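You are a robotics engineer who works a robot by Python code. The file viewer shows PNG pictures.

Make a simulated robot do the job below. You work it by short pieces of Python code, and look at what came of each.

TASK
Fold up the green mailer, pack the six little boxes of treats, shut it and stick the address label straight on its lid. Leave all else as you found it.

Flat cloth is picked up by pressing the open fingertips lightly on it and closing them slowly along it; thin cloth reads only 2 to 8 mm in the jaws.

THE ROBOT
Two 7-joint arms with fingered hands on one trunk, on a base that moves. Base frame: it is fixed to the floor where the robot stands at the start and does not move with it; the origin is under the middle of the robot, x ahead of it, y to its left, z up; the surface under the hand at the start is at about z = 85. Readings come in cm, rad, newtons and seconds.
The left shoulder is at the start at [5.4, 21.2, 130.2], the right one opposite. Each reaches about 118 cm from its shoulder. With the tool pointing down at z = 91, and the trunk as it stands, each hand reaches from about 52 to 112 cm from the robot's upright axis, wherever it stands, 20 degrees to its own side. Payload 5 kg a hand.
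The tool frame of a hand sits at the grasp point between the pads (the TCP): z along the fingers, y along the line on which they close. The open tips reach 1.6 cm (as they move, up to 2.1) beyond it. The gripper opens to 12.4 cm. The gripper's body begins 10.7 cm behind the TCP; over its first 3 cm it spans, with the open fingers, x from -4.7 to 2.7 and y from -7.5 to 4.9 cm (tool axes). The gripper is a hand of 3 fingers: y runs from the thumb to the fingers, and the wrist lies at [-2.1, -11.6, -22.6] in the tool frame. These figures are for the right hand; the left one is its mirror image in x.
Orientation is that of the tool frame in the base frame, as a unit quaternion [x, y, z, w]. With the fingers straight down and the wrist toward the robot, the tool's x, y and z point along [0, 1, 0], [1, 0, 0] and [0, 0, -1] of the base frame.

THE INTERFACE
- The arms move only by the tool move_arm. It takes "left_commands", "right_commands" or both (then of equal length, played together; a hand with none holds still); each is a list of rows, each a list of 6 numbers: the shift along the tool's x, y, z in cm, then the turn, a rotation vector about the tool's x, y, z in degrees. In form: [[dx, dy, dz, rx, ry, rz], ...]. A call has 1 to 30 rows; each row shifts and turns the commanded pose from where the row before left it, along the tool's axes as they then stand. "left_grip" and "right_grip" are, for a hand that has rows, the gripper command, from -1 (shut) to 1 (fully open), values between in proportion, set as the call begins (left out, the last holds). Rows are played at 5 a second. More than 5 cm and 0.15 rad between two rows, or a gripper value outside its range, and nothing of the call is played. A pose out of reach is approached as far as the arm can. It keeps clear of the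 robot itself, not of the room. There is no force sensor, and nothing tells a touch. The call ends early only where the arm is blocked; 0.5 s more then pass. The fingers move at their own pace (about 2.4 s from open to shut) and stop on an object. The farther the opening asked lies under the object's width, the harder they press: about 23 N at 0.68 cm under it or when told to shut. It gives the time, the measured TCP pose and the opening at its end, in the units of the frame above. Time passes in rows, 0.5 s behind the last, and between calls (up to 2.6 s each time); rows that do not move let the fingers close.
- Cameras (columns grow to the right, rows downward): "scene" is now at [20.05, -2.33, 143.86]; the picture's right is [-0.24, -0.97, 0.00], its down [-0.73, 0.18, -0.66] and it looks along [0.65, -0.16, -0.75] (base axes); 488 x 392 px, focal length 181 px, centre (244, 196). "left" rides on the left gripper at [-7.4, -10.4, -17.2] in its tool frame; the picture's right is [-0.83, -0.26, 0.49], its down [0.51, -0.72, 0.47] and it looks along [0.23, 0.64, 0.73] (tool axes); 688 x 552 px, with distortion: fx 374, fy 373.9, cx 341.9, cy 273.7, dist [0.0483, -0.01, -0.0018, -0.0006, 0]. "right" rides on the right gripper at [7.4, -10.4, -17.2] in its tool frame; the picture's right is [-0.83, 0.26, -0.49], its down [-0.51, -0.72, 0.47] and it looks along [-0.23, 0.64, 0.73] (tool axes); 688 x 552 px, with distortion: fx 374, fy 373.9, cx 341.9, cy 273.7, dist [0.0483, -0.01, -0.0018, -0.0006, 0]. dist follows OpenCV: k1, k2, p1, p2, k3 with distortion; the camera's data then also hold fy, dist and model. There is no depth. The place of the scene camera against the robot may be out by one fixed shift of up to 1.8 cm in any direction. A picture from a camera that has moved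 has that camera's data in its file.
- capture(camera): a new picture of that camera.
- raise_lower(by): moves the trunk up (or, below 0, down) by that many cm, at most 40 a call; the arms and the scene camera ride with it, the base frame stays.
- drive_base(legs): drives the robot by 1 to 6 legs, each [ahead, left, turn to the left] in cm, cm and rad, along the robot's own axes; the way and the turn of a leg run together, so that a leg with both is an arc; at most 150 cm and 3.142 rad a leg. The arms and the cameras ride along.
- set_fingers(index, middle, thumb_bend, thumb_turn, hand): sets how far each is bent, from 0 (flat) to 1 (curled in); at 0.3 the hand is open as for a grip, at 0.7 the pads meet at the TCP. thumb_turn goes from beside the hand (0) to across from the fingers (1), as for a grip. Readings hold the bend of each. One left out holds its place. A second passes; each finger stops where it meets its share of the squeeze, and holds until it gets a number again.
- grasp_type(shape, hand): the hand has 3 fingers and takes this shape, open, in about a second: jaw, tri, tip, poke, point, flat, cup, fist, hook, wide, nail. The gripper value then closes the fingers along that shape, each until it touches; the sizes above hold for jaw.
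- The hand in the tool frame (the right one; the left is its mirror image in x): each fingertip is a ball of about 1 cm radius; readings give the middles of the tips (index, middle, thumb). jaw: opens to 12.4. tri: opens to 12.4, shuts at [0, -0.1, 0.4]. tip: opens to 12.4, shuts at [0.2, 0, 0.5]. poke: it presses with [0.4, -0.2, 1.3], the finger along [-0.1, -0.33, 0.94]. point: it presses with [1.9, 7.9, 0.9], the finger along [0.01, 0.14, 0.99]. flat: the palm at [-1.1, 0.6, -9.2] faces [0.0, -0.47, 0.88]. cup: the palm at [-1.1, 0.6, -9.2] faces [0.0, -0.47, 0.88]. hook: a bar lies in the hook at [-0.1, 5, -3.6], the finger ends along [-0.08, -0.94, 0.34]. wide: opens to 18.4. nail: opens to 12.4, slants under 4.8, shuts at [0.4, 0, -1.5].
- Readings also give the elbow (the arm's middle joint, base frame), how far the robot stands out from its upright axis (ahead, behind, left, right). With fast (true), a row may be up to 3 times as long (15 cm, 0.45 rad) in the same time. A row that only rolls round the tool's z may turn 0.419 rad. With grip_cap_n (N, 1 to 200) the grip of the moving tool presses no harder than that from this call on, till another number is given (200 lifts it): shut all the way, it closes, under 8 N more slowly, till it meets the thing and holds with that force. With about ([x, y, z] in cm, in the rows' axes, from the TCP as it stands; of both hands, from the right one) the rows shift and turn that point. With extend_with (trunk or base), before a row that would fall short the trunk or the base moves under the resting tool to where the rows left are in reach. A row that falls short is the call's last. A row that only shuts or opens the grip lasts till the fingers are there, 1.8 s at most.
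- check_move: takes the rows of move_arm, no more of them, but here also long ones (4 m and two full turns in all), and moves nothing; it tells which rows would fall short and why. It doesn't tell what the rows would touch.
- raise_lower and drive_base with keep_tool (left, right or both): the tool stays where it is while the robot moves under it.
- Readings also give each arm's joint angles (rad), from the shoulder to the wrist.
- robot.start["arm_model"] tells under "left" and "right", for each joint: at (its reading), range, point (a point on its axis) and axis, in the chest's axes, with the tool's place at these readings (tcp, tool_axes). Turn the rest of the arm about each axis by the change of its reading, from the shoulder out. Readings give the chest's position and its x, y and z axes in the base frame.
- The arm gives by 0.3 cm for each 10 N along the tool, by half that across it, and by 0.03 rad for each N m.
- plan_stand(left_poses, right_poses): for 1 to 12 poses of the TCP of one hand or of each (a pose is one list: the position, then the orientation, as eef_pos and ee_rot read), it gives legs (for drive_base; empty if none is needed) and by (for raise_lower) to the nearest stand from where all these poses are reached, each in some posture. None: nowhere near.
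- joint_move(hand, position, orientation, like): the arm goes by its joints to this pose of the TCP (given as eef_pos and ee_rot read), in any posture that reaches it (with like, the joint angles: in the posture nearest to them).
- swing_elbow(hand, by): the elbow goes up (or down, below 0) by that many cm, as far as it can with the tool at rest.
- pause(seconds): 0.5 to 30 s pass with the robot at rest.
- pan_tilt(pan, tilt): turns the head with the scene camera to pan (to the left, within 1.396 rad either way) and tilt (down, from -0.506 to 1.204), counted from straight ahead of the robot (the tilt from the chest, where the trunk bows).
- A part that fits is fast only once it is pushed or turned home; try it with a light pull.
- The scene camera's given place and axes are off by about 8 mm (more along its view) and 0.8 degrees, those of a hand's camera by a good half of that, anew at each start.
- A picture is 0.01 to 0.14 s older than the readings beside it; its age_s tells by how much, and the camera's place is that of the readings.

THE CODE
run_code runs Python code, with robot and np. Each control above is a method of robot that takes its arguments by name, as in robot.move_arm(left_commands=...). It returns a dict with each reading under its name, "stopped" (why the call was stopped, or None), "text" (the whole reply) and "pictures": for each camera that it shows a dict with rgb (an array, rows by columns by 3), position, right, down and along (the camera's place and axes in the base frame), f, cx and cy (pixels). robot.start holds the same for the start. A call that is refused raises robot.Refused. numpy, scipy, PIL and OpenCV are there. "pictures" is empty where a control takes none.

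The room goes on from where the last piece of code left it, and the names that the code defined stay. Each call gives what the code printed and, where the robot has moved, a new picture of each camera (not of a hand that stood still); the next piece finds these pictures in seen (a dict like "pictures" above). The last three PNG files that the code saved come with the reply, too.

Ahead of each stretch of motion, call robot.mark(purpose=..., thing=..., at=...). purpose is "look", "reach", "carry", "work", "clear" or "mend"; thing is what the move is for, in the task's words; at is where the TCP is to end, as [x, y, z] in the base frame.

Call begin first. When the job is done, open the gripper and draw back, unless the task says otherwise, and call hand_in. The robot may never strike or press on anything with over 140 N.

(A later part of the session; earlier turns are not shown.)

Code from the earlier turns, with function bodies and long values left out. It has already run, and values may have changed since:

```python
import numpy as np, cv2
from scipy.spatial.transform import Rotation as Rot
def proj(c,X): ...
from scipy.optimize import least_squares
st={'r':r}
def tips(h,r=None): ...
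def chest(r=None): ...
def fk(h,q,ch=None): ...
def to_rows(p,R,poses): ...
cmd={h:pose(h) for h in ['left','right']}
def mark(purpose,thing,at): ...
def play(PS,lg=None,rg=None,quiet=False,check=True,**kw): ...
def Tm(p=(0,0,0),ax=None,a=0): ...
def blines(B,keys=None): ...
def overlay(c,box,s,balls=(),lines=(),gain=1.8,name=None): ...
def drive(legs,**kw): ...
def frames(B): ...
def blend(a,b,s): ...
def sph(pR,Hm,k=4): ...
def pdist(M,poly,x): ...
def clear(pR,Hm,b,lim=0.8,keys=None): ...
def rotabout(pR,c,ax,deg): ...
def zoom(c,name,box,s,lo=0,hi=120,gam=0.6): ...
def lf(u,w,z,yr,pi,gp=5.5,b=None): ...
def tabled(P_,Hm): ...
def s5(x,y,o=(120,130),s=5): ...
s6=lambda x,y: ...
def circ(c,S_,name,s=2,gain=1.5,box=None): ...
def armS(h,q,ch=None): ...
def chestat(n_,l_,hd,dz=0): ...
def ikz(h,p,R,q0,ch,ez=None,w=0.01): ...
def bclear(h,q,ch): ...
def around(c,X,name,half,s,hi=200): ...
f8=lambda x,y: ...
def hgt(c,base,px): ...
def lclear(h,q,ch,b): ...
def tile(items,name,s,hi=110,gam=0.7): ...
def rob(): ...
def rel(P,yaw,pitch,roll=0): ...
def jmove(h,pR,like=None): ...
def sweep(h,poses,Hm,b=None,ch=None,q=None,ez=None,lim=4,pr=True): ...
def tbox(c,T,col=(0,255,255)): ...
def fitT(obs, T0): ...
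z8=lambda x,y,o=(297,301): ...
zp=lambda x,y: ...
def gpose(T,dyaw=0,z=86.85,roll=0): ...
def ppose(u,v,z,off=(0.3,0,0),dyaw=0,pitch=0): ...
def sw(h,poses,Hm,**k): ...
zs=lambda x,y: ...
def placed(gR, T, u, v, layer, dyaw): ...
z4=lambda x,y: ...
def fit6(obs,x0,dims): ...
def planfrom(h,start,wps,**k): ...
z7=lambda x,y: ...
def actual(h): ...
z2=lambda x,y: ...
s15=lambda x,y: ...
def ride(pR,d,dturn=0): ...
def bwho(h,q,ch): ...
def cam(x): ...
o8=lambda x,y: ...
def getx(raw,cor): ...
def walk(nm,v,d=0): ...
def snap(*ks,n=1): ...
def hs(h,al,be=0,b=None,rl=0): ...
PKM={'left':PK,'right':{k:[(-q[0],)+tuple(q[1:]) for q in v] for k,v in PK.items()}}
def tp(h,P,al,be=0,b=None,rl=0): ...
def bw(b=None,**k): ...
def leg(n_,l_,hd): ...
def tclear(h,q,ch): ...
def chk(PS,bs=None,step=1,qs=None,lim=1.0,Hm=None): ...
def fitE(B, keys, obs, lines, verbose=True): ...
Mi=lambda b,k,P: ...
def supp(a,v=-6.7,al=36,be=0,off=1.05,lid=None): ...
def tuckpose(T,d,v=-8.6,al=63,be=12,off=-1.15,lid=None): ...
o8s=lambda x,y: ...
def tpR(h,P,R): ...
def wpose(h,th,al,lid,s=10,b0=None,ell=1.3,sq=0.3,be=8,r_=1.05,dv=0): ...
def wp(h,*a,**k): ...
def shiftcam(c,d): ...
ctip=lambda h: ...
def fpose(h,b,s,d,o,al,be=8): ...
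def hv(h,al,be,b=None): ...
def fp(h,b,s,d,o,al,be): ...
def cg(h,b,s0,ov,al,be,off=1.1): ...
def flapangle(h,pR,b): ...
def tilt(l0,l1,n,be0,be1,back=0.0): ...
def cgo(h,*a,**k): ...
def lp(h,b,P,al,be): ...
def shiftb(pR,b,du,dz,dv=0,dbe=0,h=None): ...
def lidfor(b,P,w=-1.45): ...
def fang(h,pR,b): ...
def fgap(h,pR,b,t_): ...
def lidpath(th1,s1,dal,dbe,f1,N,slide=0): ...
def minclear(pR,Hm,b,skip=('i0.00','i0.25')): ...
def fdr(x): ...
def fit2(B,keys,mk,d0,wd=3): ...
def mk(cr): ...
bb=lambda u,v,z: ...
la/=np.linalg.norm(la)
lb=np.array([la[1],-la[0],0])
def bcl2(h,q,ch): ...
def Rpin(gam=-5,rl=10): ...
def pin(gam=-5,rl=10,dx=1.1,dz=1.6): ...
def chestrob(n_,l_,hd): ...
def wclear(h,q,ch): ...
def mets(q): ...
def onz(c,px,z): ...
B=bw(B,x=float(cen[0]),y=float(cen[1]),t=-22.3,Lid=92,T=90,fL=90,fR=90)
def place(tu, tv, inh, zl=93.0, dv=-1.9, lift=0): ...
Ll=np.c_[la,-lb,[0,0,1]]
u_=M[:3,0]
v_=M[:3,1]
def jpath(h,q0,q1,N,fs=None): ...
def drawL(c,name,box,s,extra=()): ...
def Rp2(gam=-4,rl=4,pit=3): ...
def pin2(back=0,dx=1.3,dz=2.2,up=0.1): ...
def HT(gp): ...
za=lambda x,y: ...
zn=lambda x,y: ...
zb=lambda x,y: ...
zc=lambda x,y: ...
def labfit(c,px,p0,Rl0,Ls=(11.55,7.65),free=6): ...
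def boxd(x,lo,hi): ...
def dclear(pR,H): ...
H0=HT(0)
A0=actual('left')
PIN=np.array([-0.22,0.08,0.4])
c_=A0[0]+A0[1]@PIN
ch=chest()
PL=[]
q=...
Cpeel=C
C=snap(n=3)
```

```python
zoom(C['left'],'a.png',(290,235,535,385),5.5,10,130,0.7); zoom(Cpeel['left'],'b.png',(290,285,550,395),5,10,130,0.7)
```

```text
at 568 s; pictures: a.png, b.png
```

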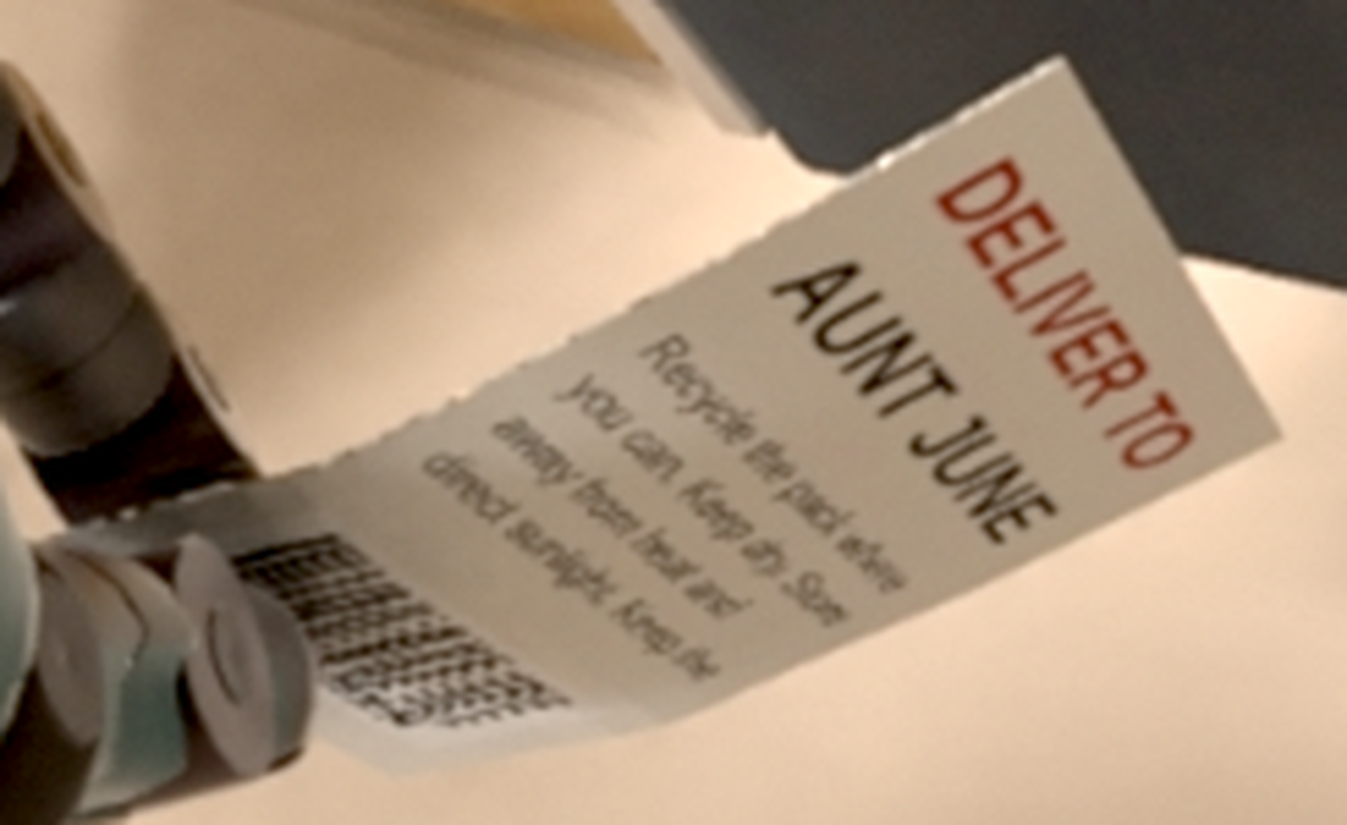

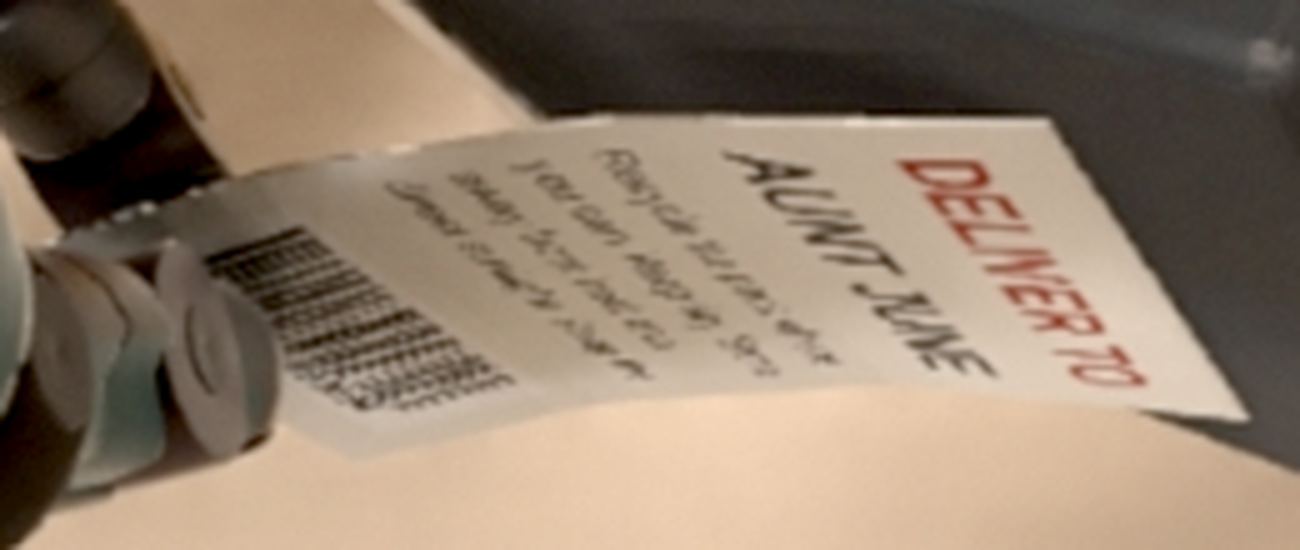

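```python
LL,LW=11.55,7.65
def labM(L):
    M0=np.eye(4); M0[:3,:3]=L['R']; M0[:3,3]=L['p']; Ms=[M0]
    for a in L['a']: Ms.append(Ms[-1]@Tm((LL/3,0,0),(0,1,0),a))
    return Ms   # a>0 bends down
def labP(L,s,side):
    k=min(2,int(s/(LL/3))); return (labM(L)[k]@[s-k*LL/3,-side*LW,0,1])[:3]
def lablines(L): return [np.array([labP(L,s,0) for s in (0,LL/3,2*LL/3,LL)]+[labP(L,s,1) for s in (LL,2*LL/3,LL/3,0)]+[labP(L,0,0)])]+[np.array([labP(L,s,0),labP(L,s,1)]) for s in (LL/3,2*LL/3)]
def polyd(c,pts3,px):
    q=np.array([proj(c,x) for x in pts3]); px=np.array(px); best=None
    for a,b in zip(q[:-1],q[1:]):
        t=np.clip((px-a)@(b-a)/((b-a)@(b-a)),0,1); d=np.linalg.norm(px-a-t*(b-a)); sg=np.sign((b-a)[0]*(px-a)[1]-(b-a)[1]*(px-a)[0])
        if best is None or d<abs(best): best=sg*d
    return best
def fitL(L0,pts,edges,pinch=None,wp=10):
    def mkL(x): return dict(p=L0['p']+x[:3],R=Rot.from_rotvec(x[3:6]).as_matrix()@L0['R'],a=x[6:8]*57.3)
    def f(x):
        L=mkL(x); o=list(np.ravel([proj(c,labP(L,s,sd))-np.array(px) for c,s,sd,px in pts]))
        for c,sd,P in edges:
            E=[labP(L,s,sd) for s in np.linspace(0,LL,13)]; o+=[polyd(c,E,px) for px in P]
        if pinch is not None: o+=list(wp*np.array([0.3,0.3,1])*(L['R'].T@(pinch-L['p'])-[1.4,-2.1,0]))
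        return np.r_[o,0.01*x]
    s=least_squares(f,np.r_[np.zeros(6),np.array(L0['a'])/57.3]); L=mkL(s.x); print('res',s.fun[:-8].round(1),'a',L['a'].round(1)); return L
def labrep(L):
    Ms=labM(L); print('pitch of pieces',[round(float(np.degrees(-np.arcsin(m[2,0]))),1) for m in Ms],'width axis yaw %.1f tilt %.1f'%(np.degrees(np.arctan2(L['R'][1,1],L['R'][0,1]))-90,np.degrees(np.arcsin(L['R'][2,1]))),'far corners',labP(L,LL,0).round(2),labP(L,LL,1).round(2))
zl=lambda x,y:s5(x,y,(290,235),5.5); c=C['left']
tp_=np.array(tips('left')); pm=(tp_[0]+tp_[2])/2
Rl0=Rot.from_rotvec(-lb*np.radians(33)).as_matrix()@Ll
L0=dict(p=pm-Rl0@[1.4,-2.1,0],R=Rl0,a=[15,0])
L=fitL(L0,[(c,0,1,zl(392,773)),(c,LL,0,zl(1060,55)),(c,LL,1,zl(1282,437))],[(c,1,[zl(560,738),zl(660,722),zl(800,668),zl(1100,520)]),(c,0,[zl(130,515),zl(250,480),zl(330,465),zl(560,345),zl(850,183)])],pm,3)
labrep(L); print(L['R'].T@(pm-L['p']))
A0=actual('left'); LH=dict(p=A0[1].T@(L['p']-A0[0]),R=A0[1].T@L['R'],a=L['a']); print(LH['R'].round(3))
overlay(c,(270,225,545,395),5,(),lablines(L),1.8,'a.png')
```

```text
res [-0.2 -0.4  0.3  0.1 -0.2 -0.6 -0.5 -0.2  0.5 -1.  -0.4 -0.9  0.9  0.2  0.2  0.1 -0.1  1.7] a [12.6  5.2]
pitch of pieces [32.7, 45.3, 50.5] width axis yaw 12.8 tilt -0.5 far corners [116.44 -29.25  94.92] [118.13 -36.71  94.99]
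[ 1.53 -2.25  0.57]
[[-0.94  0.08  0.33]
 [-0.33  0.08 -0.94]
 [-0.1  -0.99 -0.05]]
at 568 s; pictures: a.png
```

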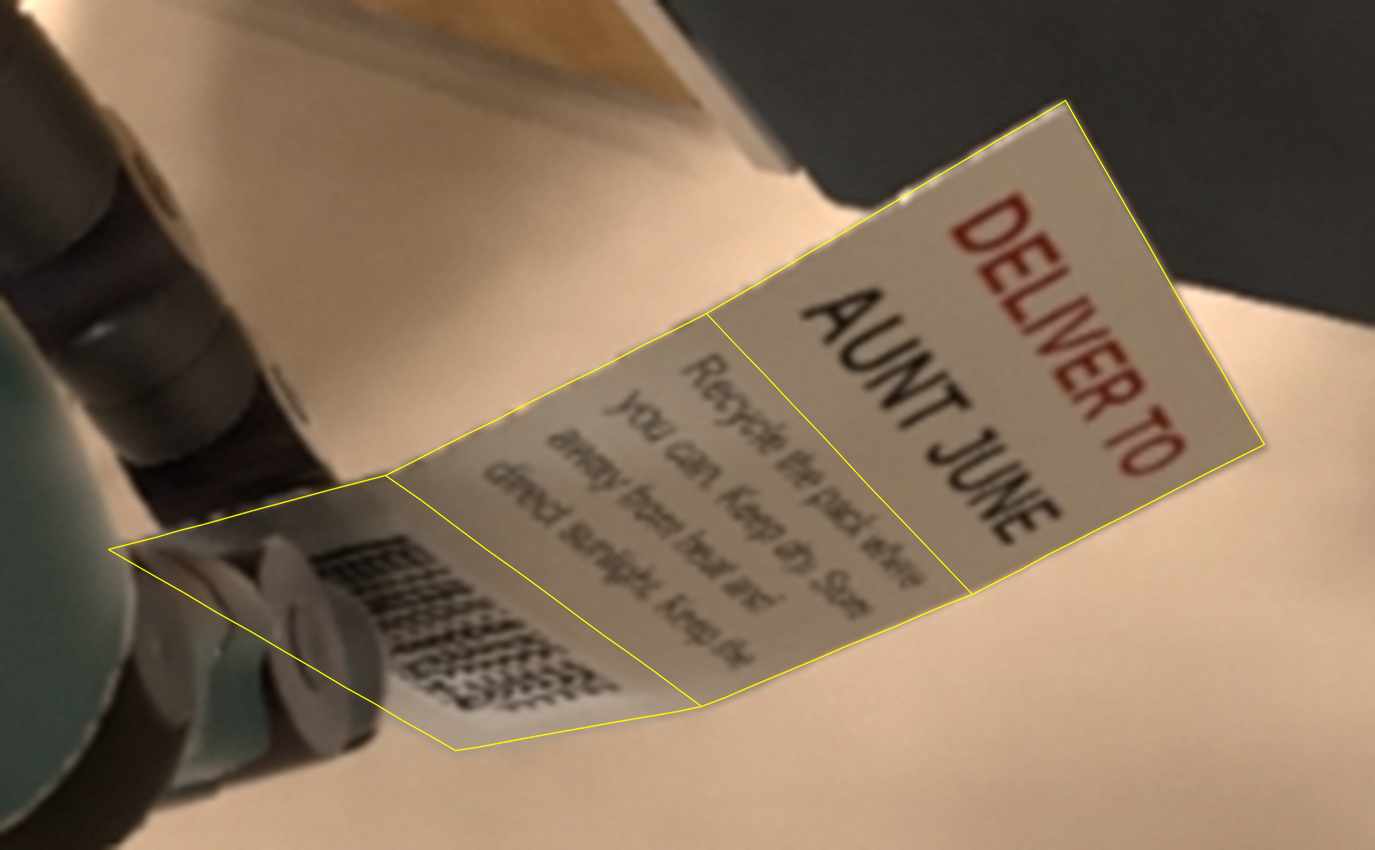

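```python
ZL=92.95; Rb=np.c_[u_,v_,[0,0,1]]; bc=np.array([B['x'],B['y'],ZL]); pinH=A0[1].T@(pm-A0[0]); print(pinH)
def lay(psi,up,hp,vp=-0.35):
    Rl=Rot.from_rotvec(v_*np.radians(psi)).as_matrix()@Rb; R=Rl@LH['R'].T
    return (bc+u_*up+v_*vp+[0,0,hp]-R@pinH,R)
HB=dict(H0); HB['b']=[(-1.2,3.3,-11,1.6),(-1.2,2.5,-14,1.6)]; HB['c']=[(-7.4,-10.4,-17.2,2.4),(-3.5,-9.5,-18.5,1.5)]; HB['t']=H0['t']+PKM['left']['t'][-3:]
for psi,up,hp in ((33,-1,6.9),(42,-2.1,5.3),(45,-2.2,4.6),(50,-2.2,4.3)): print(psi,lay(psi,up,hp)[0].round(1),clear(lay(psi,up,hp),HB,B,2.5,['Lid','F','SL','K']))
qL=np.array(st['r']['left_joint angles']); qR=np.array(st['r']['right_joint angles'])
for stand in ((27.1,6.6,-21.3),(27,18,-21),(27,26,-21),(27,34,-21),(26,30,-10),(22,30,0)):
    c3=chestrob(*stand); o=''
    for ez in (112,122,132):
        q,e=ikz('left',*lay(46,-2.2,4.6),qL,c3,ez,w=0.002); o+=' | e%.1f el%s %s'%(e,fk('left',q,c3)[2][3].round(0),q.round(1))
    print(stand,o)
```

```text
[-0.01 -0.22  0.43]
33 [89.9 38.2 99.7] {'Lid:i3.00': 1.84, 'Lid:b0.00': 2.05, 'SL:b0.25': 2.0}
42 [88.9 38.6 98.1] {'Lid:i3.00': 0.72, 'F:i3.00': 2.05, 'SL:i3.00': 2.21, 'Lid:b0.00': 0.64, 'SL:b0.50': 0.54}
45 [88.8 38.6 97.5] {'Lid:i3.00': 0.19, 'F:i3.00': 1.55, 'SL:i3.00': 1.95, 'Lid:m3.00': 2.37, 'F:m3.00': 2.49, 'Lid:b0.00': 0.02, 'SL:b0.50': -0.12}
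50 [88.8 38.6 97.2] {'Lid:i3.00': 0.19, 'F:i3.00': 1.34, 'SL:i3.00': 1.95, 'Lid:m3.00': 2.45, 'Lid:t4.00': 2.32, 'SL:t4.00': 2.19, 'Lid:b0.00': -0.14, 'SL:b0.50': -0.32, 'SL:c0.00': 2.21, 'K:c0.00': 2.26}
(27.1, 6.6, -21.3)  | e0.9 el[ 72.  60. 131.] [ 2.1  1.2 -2.5  1.3 -0.4  2.  -1.3] | e0.9 el[ 72.  60. 131.] [ 2.1  1.2 -2.5  1.3 -0.4  2.  -1.3] | e0.9 el[ 72.  60. 131.] [ 2.1  1.2 -2.5  1.3 -0.4  2.  -1.3]
(27, 18, -21)  | e0.3 el[ 71.  72. 121.] [ 1.4  1.2 -1.4  1.4 -0.6  2.  -0.9] | e0.0 el[ 71.  71. 122.] [ 1.5  1.2 -1.5  1.4 -0.5  2.  -1. ] | e0.0 el[ 76.  67. 132.] [ 2.1  1.1 -2.5  1.4 -0.3  1.8 -1.2]
(27, 26, -21)  | e0.0 el[ 71.  77. 113.] [ 1.1  1.1 -0.9  1.4 -0.7  2.  -0.7] | e0.0 el[ 74.  76. 122.] [ 1.6  1.2 -1.6  1.4 -0.5  1.8 -0.9] | e0.0 el[ 79.  72. 132.] [ 2.1  1.  -2.5  1.4 -0.2  1.7 -1.2]
(27, 34, -21)  | e0.0 el[ 74.  81. 112.] [ 1.2  1.  -1.   1.5 -0.7  1.9 -0.6] | e0.0 el[ 77.  81. 122.] [ 1.6  1.1 -1.7  1.5 -0.4  1.7 -0.9] | e0.0 el[ 82.  76. 132.] [ 2.1  0.9 -2.4  1.5 -0.2  1.6 -1.1]
(26, 30, -10)  | e0.0 el[ 71.  77. 113.] [ 1.4  0.8 -1.3  1.3 -0.7  2.  -0.7] | e0.0 el[ 74.  76. 122.] [ 1.7  0.8 -1.8  1.3 -0.4  1.8 -0.9] | e0.0 el[ 78.  71. 132.] [ 2.1  0.7 -2.5  1.3 -0.1  1.8 -1.2]
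(22, 30, 0)  | e0.5 el[ 70.  71. 121.] [ 1.7  0.5 -1.8  1.  -0.4  2.  -0.9] | e0.1 el[ 71.  70. 123.] [ 1.8  0.5 -2.   1.  -0.3  2.  -1. ] | e0.0 el[ 74.  65. 130.] [ 2.   0.3 -2.5  1.   0.   1.9 -1.3]
at 568 s; pictures: none, as the robot has not moved
```

```python
ST2=(27,30,-22); c3=chestrob(*ST2)
def labat(pr,a): return dict(p=pr[0]+pr[1]@LH['p'],R=pr[1]@LH['R'],a=a)
PLf=lay(44,-1.6,4.6); Lf=labat(PLf,[8,-52]); labrep(Lf); print([Mi(B,'base',labP(Lf,s,0.5)).round(2) for s in (0,LL/3,2*LL/3,LL)])
def lclear(pR,H,L,skip=('i0.00','i0.25','i0.50')):
    Ms=labM(L); poly=[(0,0),(LL/3,0),(LL/3,-LW),(0,-LW)]
    return min((round(pdist(Ms[k],poly,x)-r_,1),k,nm) for nm,x,r_ in sph(pR,H) for k in range(3) if not(k==2 and nm[0]=='i'))
qLf,e=ikz('left',*PLf,qL,c3,122,w=0.002); AL=armS('left',qLf,c3)+[(x,r_) for nm,x,r_ in sph(PLf,H0)]
bb=lambda u,v,z: (frames(B)['base']@[u,v,z,1])[:3]
for al in (60,80,100):
  for be in (35,50):
    for rl in (-15,10,30):
        pr=tp('right',bb(4.3,-3.2,8.7),al,be,B,rl); q,e=ikz('right',*pr,qR,c3,w=0.003)
        AR=armS('right',q,c3)[:-2]+[(x,r_) for nm,x,r_ in sph(pr,PKM['right'])]
        print(al,be,rl,'e%.1f'%e,q.round(1),fk('right',q,c3)[2][3].round(0),'lab',lclear(pr,PKM['right'],Lf),'box %.1f'%minclear(pr,PKM['right'],B,('i0.00','i0.25','i0.50','i0.75','i1.00'))[0],'hh %.1f'%min(np.linalg.norm(x-y)-r1-r2 for x,r1 in AL for y,r2 in AR),'bd %.0f tb %.0f'%(bclear('right',q,c3),tclear('right',q,c3)))
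```

```text
pitch of pieces [44.0, 52.0, 0.0] width axis yaw -21.8 tilt -0.0 far corners [97.14 37.25 92.49] [94.3  30.15 92.49]
[array([-3.09, -1.92, 13.  ]), array([-0.33, -1.92, 10.33]), array([ 2.04, -1.92,  7.29]), array([ 5.89, -1.92,  7.29])]
60 35 -15 e0.0 [ 0.6 -0.1 -0.8  2.  -0.3 -1.3  2.1] [38. 11. 84.] lab (np.float64(-0.8), 0, 't2.00') box -1.4 hh 2.1 bd 23 tb 5
60 35 10 e0.0 [ 0.7 -0.  -0.9  2.  -0.3 -1.3  1.8] [40.  6. 85.] lab (np.float64(-1.5), 0, 't2.00') box -0.1 hh 2.4 bd 20 tb 5
60 35 30 e0.0 [ 0.8  0.1 -1.   2.  -0.2 -1.3  1.6] [43.  1. 87.] lab (np.float64(-1.4), 0, 't1.75') box 1.6 hh 2.7 bd 18 tb 5
60 50 -15 e0.0 [ 0.6 -0.2 -0.8  1.9 -0.3 -1.7  2. ] [43. 15. 86.] lab (np.float64(1.1), 0, 't2.00') box -0.9 hh 1.6 bd 24 tb 5
60 50 10 e0.0 [ 0.7 -0.2 -0.8  1.9 -0.2 -1.6  1.6] [44. 12. 86.] lab (np.float64(0.4), 0, 't2.00') box 0.6 hh 1.9 bd 22 tb 6
60 50 30 e0.0 [ 0.8 -0.1 -0.9  1.9 -0.1 -1.6  1.4] [46.  7. 88.] lab (np.float64(-0.0), 0, 't2.00') box 1.8 hh 2.2 bd 19 tb 5
80 35 -15 e0.0 [ 0.7  0.  -0.8  2.   0.1 -1.2  1.9] [40.  4. 85.] lab (np.float64(0.4), 0, 't2.00') box -1.4 hh 3.8 bd 16 tb 5
80 35 10 e0.0 [ 0.8  0.1 -0.9  2.   0.1 -1.1  1.6] [43. -3. 87.] lab (np.float64(0.3), 0, 't1.75') box -0.1 hh 4.0 bd 13 tb 5
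80 35 30 e0.0 [ 0.9  0.2 -1.   2.   0.2 -1.   1.4] [46. -9. 91.] lab (np.float64(0.4), 0, 't1.50') box 1.5 hh 4.0 bd 11 tb 6
80 50 -15 e0.0 [ 0.7 -0.1 -0.7  1.9  0.1 -1.6  1.7] [44.  9. 87.] lab (np.float64(1.6), 0, 't2.00') box -1.0 hh 3.1 bd 18 tb 5
80 50 10 e0.0 [ 0.8 -0.  -0.8  1.9  0.1 -1.5  1.4] [46.  5. 88.] lab (np.float64(1.1), 0, 't2.00') box 0.6 hh 3.4 bd 16 tb 5
80 50 30 e0.0 [ 0.9  0.  -0.8  1.9  0.2 -1.4  1.2] [48.  1. 89.] lab (np.float64(1.1), 0, 't1.75') box 1.8 hh 3.5 bd 14 tb 5
100 35 -15 e0.0 [ 0.7  0.1 -0.7  1.9  0.5 -1.2  1.5] [43.  1. 87.] lab (np.float64(1.3), 2, 'm1.00') box -1.3 hh 5.1 bd 10 tb 5
100 35 10 e0.0 [ 0.8  0.1 -0.8  1.9  0.6 -1.1  1.1] [44. -4. 89.] lab (np.float64(1.6), 1, 'i0.00') box 0.1 hh 5.1 bd 8 tb 5
100 35 30 e0.0 [ 0.9  0.2 -0.9  1.8  0.7 -0.9  0.9] [47. -9. 92.] lab (np.float64(1.6), 1, 'i0.00') box 1.5 hh 5.0 bd 7 tb 6
100 50 -15 e0.0 [ 0.8 -0.1 -0.7  1.9  0.4 -1.6  1.4] [47.  5. 88.] lab (np.float64(1.6), 1, 'i0.00') box -1.0 hh 4.4 bd 13 tb 4
100 50 10 e0.0 [ 0.9 -0.  -0.7  1.8  0.5 -1.4  1.1] [48.  2. 89.] lab (np.float64(1.6), 1, 'i0.00') box 0.8 hh 4.5 bd 11 tb 4
100 50 30 e0.0 [ 0.9  0.1 -0.8  1.8  0.6 -1.3  0.8] [50. -2. 91.] lab (np.float64(1.6), 1, 'i0.00') box 1.8 hh 4.5 bd 9 tb 4
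at 568 s; pictures: none, as the robot has not moved
```

```python
lg_=leg(27,30,-21.3); print(lg_)
mark('carry','address label',lay(36,-1,8.5)[0])
drive([lg_])
qL=np.array(st['r']['left_joint angles']); qR=np.array(st['r']['right_joint angles'])
```

```text
[-8.599016092439316, 21.78252692069385, 6.692097420582359e-05]
robot [27.4  30.04  0.  ] -20.960059612304402 stopped None
left p [109.96  -9.17 102.41] dev [-0.26  0.52 -0.07] rot [ 0.18 -0.31  0.51] gap 0.0 tip elbow [ 85.4   47.36 115.92] 
   tips [[109.85, -9.7, 101.82], [108.56, -2.18, 103.49], [110.52, -9.44, 102.87]] tool [[-0.36, 0.51, 0.5], [1.25, -0.36, -7.09], [0.03, -0.69, 0.35]] 
   q [1.587, 0.412, -1.318, 0.993, -0.702, 1.052, -0.459]
right p [72.32  2.24 99.33] dev [-0.37 -0.04 -0.04] rot [ 0.2  -0.15 -0.27] gap 0.01 poke elbow [22.95 -5.94 84.64] 
   tips [[72.9, 2.18, 99.59], [66.9, 3.88, 100.89], [68.69, 4.29, 102.2]] tool [[0.51, 0.09, 0.38], [-1.33, -0.36, -5.71], [0.8, -0.46, -4.97]] 
   q [0.391, 0.354, -0.895, 2.391, -1.171, -1.696, 1.981]
at 571 s; pictures: scene, right, left
```

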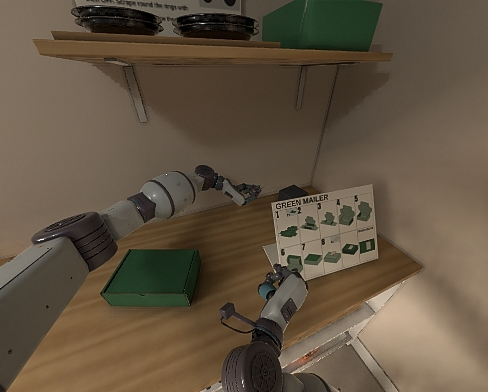

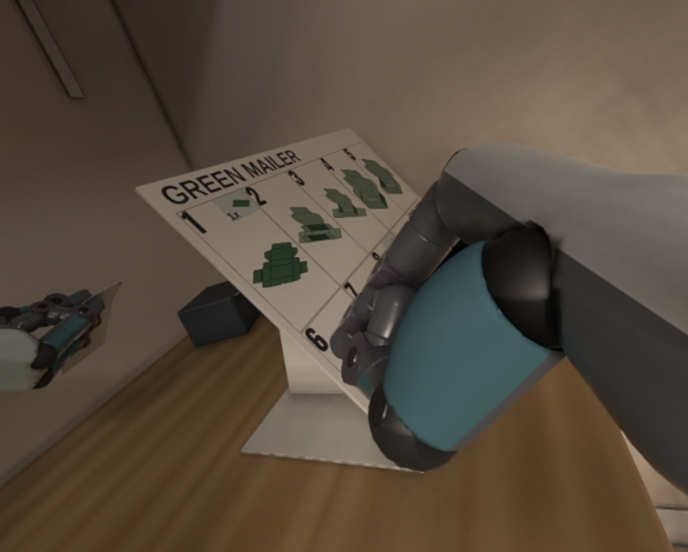

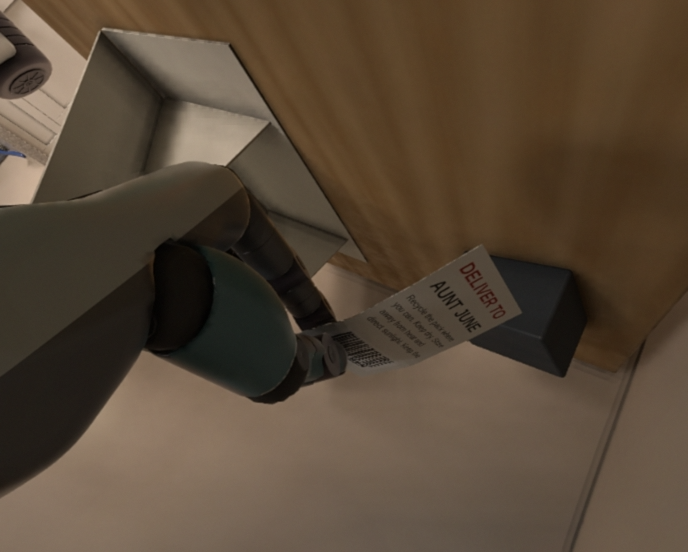

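```python
M=frames(B)['base']
HV_=lay(36,-0.9,9.4); devL=actual('left')[0]-cmd['left'][0]; dRot=actual('left')[1]@cmd['left'][1].T
HVc=(HV_[0]-devL,dRot.T@HV_[1])
RQ=hs('right',90,50,B,25); SB=tpR('right',bb(3.8,-10.5,12.5),RQ)
N=20; PS={'left':[],'right':[]}
for i in range(1,N+1):
    f=i/N; fs_=0.4*f+0.6*f*f*(3-2*f)
    p,R=blend(cmd['left'],HVc,fs_); PS['left'].append((p+np.array([2.0,0,1.0])*np.sin(np.pi*fs_),R))
    fr=np.clip((i-4)/(N-4),0,1); fr=0.4*fr+0.6*fr*fr*(3-2*fr)
    p,R=blend(cmd['right'],SB,fr); PS['right'].append((p+np.array([-3,2,2.0])*np.sin(np.pi*fr),R))
Hm={'left':HB,'right':PKM['right']}
chk(PS,B,step=2,lim=2.5,Hm=Hm)
print([round(labP(labat(x,[12.6,5.2]),LL,0)[2],1) for x in PS['left'][::3]])
print(robot.check_move(**{h+'_commands':to_rows(*cmd[h],PS[h]) for h in PS})['text'][:300])
```

```text
0 hh 23.2  | l e0.0 el[ 86.  47. 116.] q5 1.1 q6 -0.5 bd 18 tb 11 {} | r e0.0 el[23. -6. 85.] q5 -1.7 q6 2.0 bd 10 tb 12 {}
2 hh 24.6  | l e0.0 el[ 86.  50. 116.] q5 1.1 q6 -0.5 bd 17 tb 11 {} | r e0.0 el[23. -6. 85.] q5 -1.7 q6 2.0 bd 10 tb 12 {}
4 hh 25.7  | l e0.0 el[ 85.  54. 116.] q5 1.2 q6 -0.5 bd 17 tb 12 {} | r e0.0 el[23. -6. 85.] q5 -1.7 q6 1.9 bd 10 tb 13 {}
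6 hh 25.5  | l e0.0 el[ 84.  59. 116.] q5 1.3 q6 -0.5 bd 18 tb 12 {} | r e0.0 el[24. -6. 85.] q5 -1.7 q6 1.9 bd 9 tb 14 {}
8 hh 22.6  | l e0.0 el[ 83.  63. 117.] q5 1.4 q6 -0.6 bd 21 tb 12 {} | r e0.5 el[26. -5. 84.] q5 -1.6 q6 1.7 bd 8 tb 14 {}
10 hh 18.6  | l e0.0 el[ 82.  67. 117.] q5 1.5 q6 -0.6 bd 26 tb 12 {} | r e0.8 el[28. -2. 84.] q5 -1.5 q6 1.5 bd 9 tb 13 {}
12 hh 15.8  | l e0.0 el[ 80.  71. 118.] q5 1.6 q6 -0.7 bd 31 tb 12 {} | r e0.0 el[33. -3. 85.] q5 -1.6 q6 1.4 bd 12 tb 13 {}
14 hh 14.4  | l e0.0 el[ 78.  75. 119.] q5 1.6 q6 -0.7 bd 35 tb 12 {} | r e0.0 el[38. -4. 86.] q5 -1.5 q6 1.3 bd 14 tb 11 {}
16 hh 14.8  | l e0.0 el[ 76.  77. 119.] q5 1.7 q6 -0.8 bd 40 tb 12 {} | r e0.0 el[42. -4. 88.] q5 -1.5 q6 1.2 bd 15 tb 9 {}
18 hh 15.2  | l e0.0 el[ 74.  79. 120.] q5 1.8 q6 -0.8 bd 43 tb 11 {} | r e0.0 el[46. -4. 89.] q5 -1.5 q6 1.1 bd 12 tb 7 {}
19 hh 15.4  | l e0.0 el[ 74.  80. 120.] q5 1.8 q6 -0.8 bd 44 tb 11 {} | r e0.0 el[47. -4. 90.] q5 -1.5 q6 1.0 bd 11 tb 6 {}
[np.float64(95.2), np.float64(95.5), np.float64(95.9), np.float64(96.0), np.float64(95.7), np.float64(95.3), np.float64(94.9)]
every row is in reach
left fingertips at the last pose, as now bent (base frame): [[96.3, 9.0, 101.8], [101.5, 14.5, 103.6], [97.0, 8.5, 102.9]]
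right fingertips at the last pose, as now bent (base frame): [[94.1, -1.9, 97.8], [91.4, -6.2, 101.7], [92.5, -4.4, 102.4]]
at 571 s; pictures: scene
```

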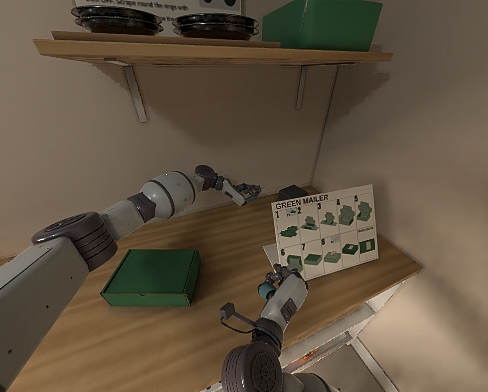

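```python
mark('carry','address label',HV_[0])
play(PS)
qL=np.array(st['r']['left_joint angles']); qR=np.array(st['r']['right_joint angles']); print(tclear('right',qR,chest()),bclear('right',qR,chest()))
C=snap(n=3); Lh=labat(actual('left'),[12.6,5.2])
overlay(C['left'],(0,0,688,552),2,(),lablines(Lh)+blines(B,['Lid','F','s1L','s1R']),1.8,'l.png'); overlay(C['right'],(0,0,688,552),2,(),lablines(Lh)+blines(B,['Lid','F','s1L','s1R']),1.8,'r.png')
```

```text
rows 20
left p [ 89.58  37.97 102.52] dev [-0.72  0.33  0.02] rot [ 0.34 -0.19  0.98] gap 0.0 tip elbow [ 73.08  80.83 120.44] 
   tips [[89.16, 37.62, 101.94], [92.44, 44.49, 103.68], [89.91, 37.42, 102.94]] tool [[-0.36, 0.51, 0.5], [1.25, -0.36, -7.09], [0.03, -0.69, 0.35]] 
   q [1.403, 1.175, -1.281, 1.559, -0.599, 1.759, -0.808]
right p [90.02 26.11 97.81] dev [-0.33  0.18  0.03] rot [-0.08  0.06 -0.23] gap 0.01 poke elbow [47.24 -8.32 91.73] 
   tips [[90.25, 26.71, 97.79], [89.05, 21.8, 101.68], [89.52, 23.91, 102.33]] tool [[0.51, 0.09, 0.38], [-1.33, -0.36, -5.71], [0.8, -0.46, -4.97]] 
   q [0.925, 0.208, -0.77, 2.028, 0.518, -1.442, 1.136]
6.80092041360507 10.495803430567378
at 575 s; pictures: scene, right, left, l.png, r.png
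```

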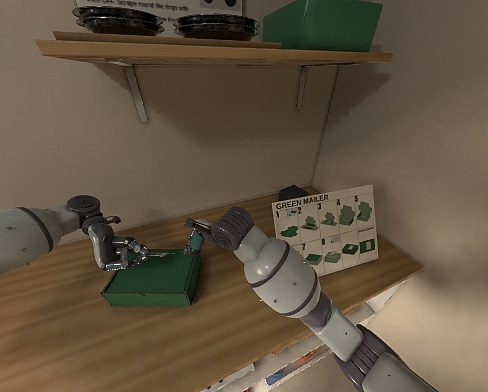

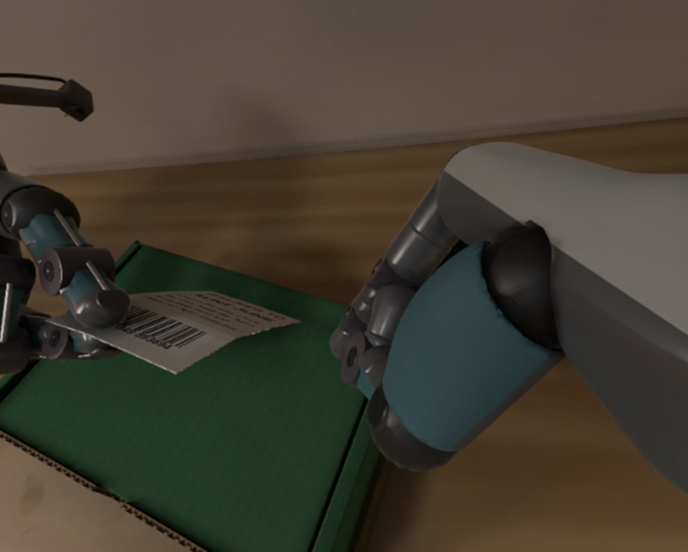

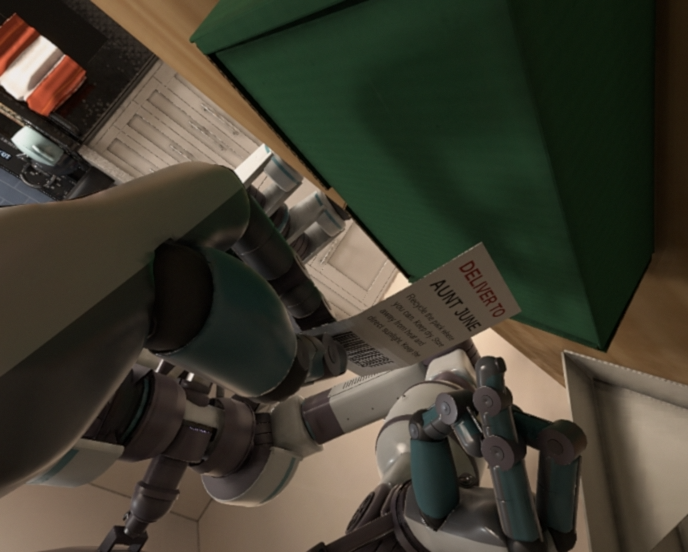

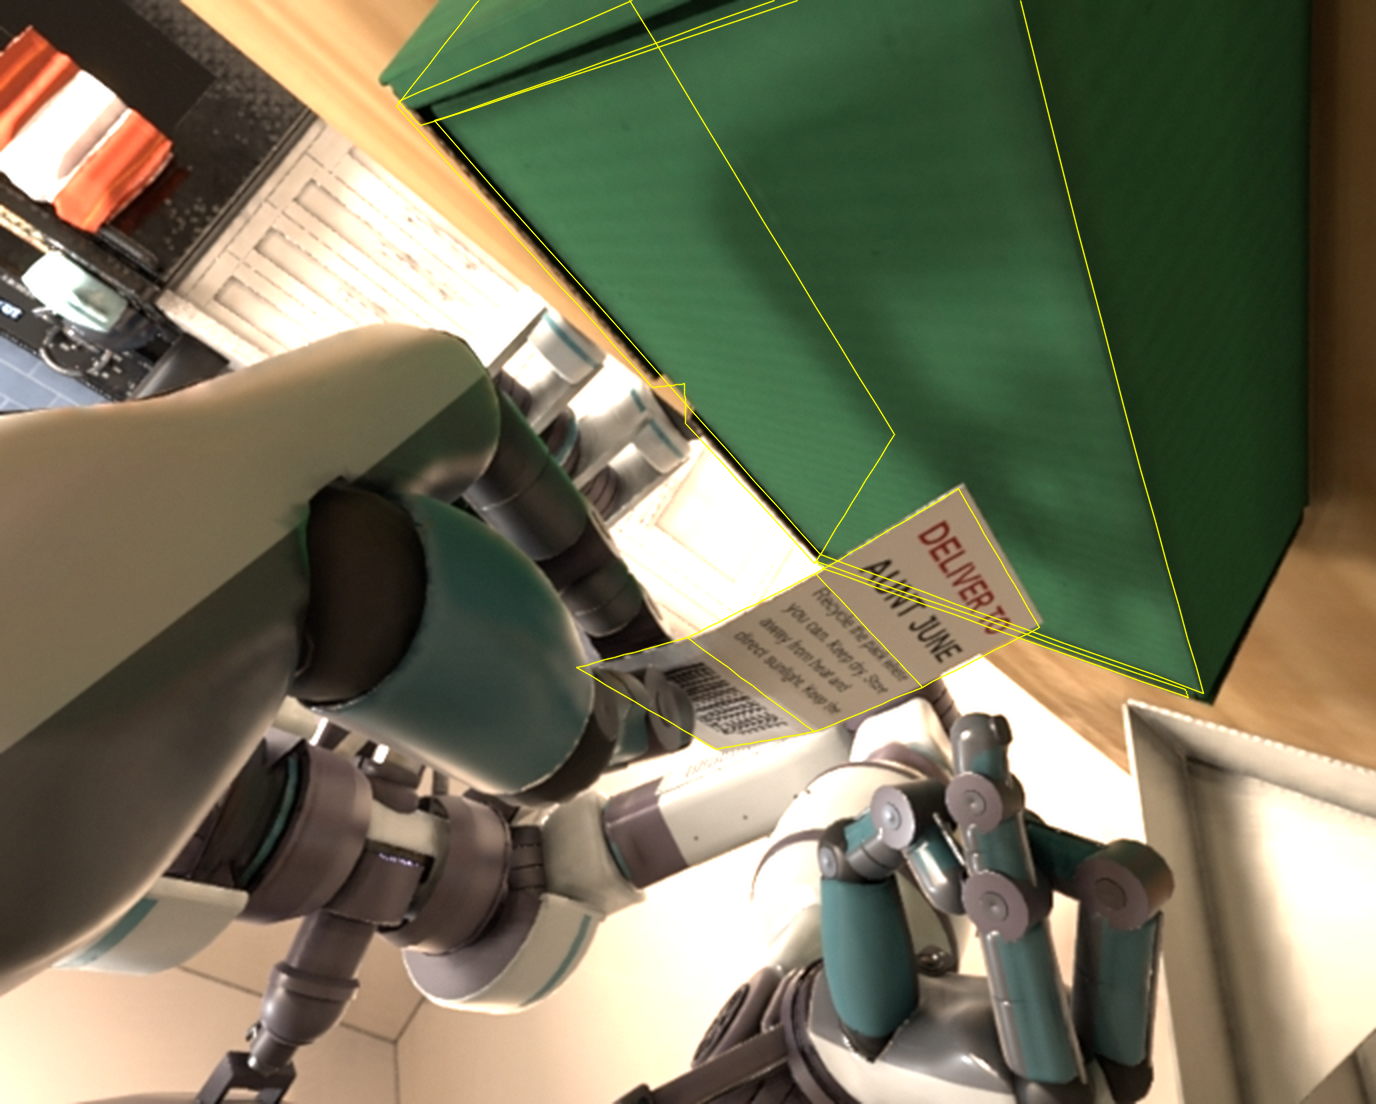

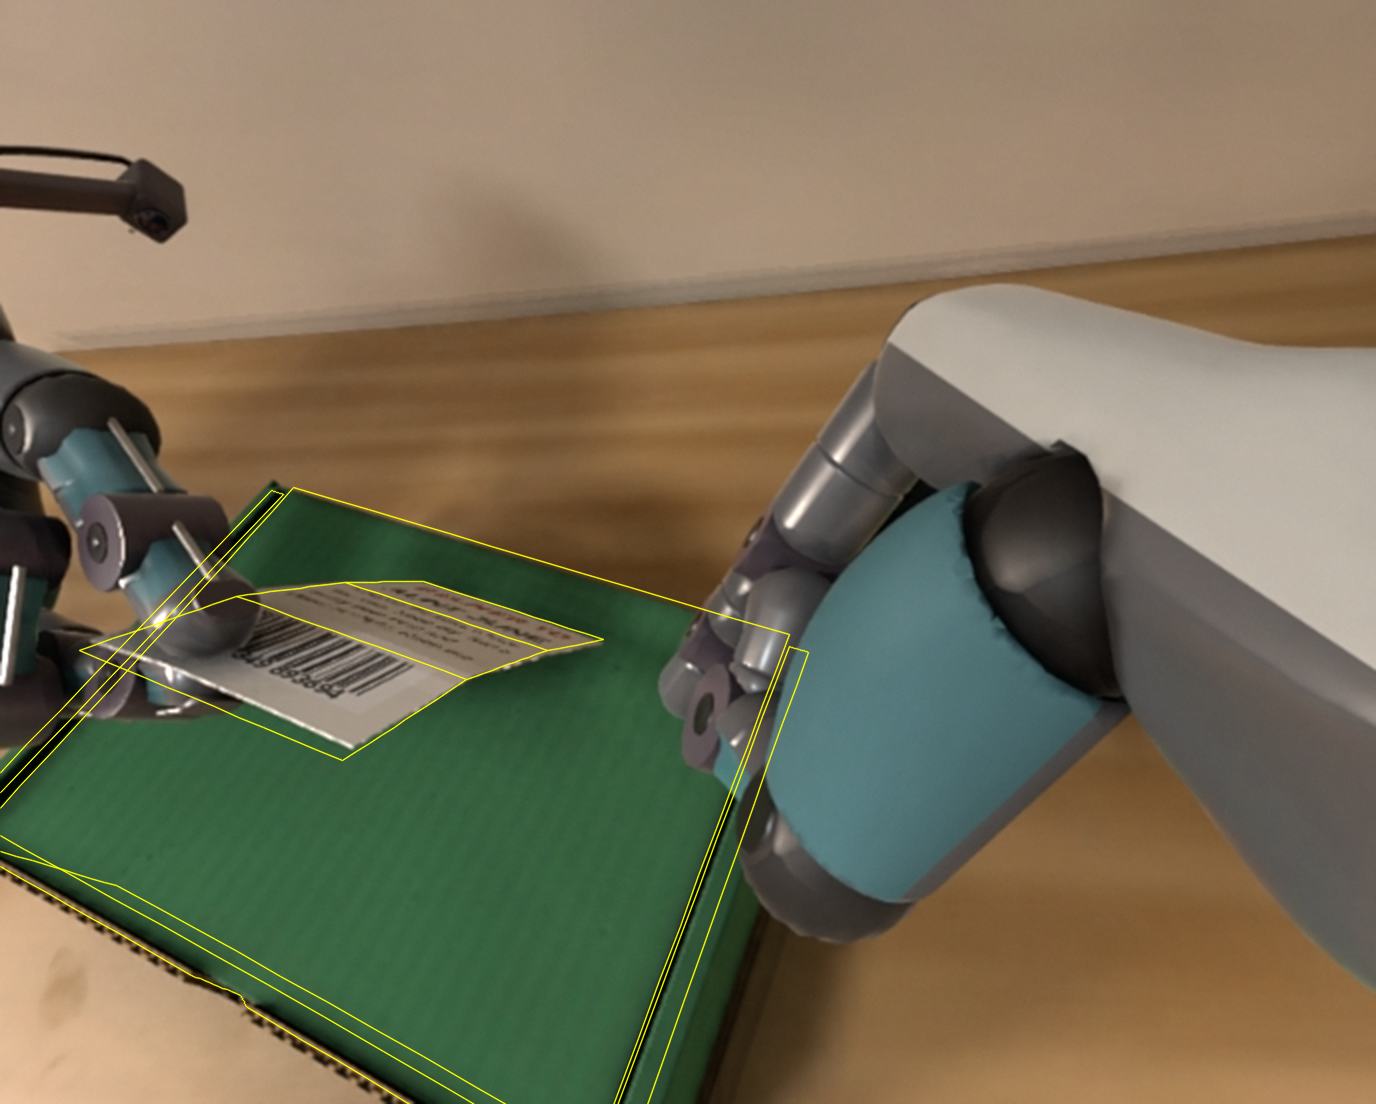

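```python
zoom(C['right'],'a.png',(30,225,330,390),4.5,0,110,0.6); zoom(C['left'],'b.png',(290,225,630,395),4,0,130,0.6); zoom(C['left'],'c.png',(180,0,420,230),4,0,130,0.6)
```

```text
at 575 s; pictures: a.png, b.png, c.png
```

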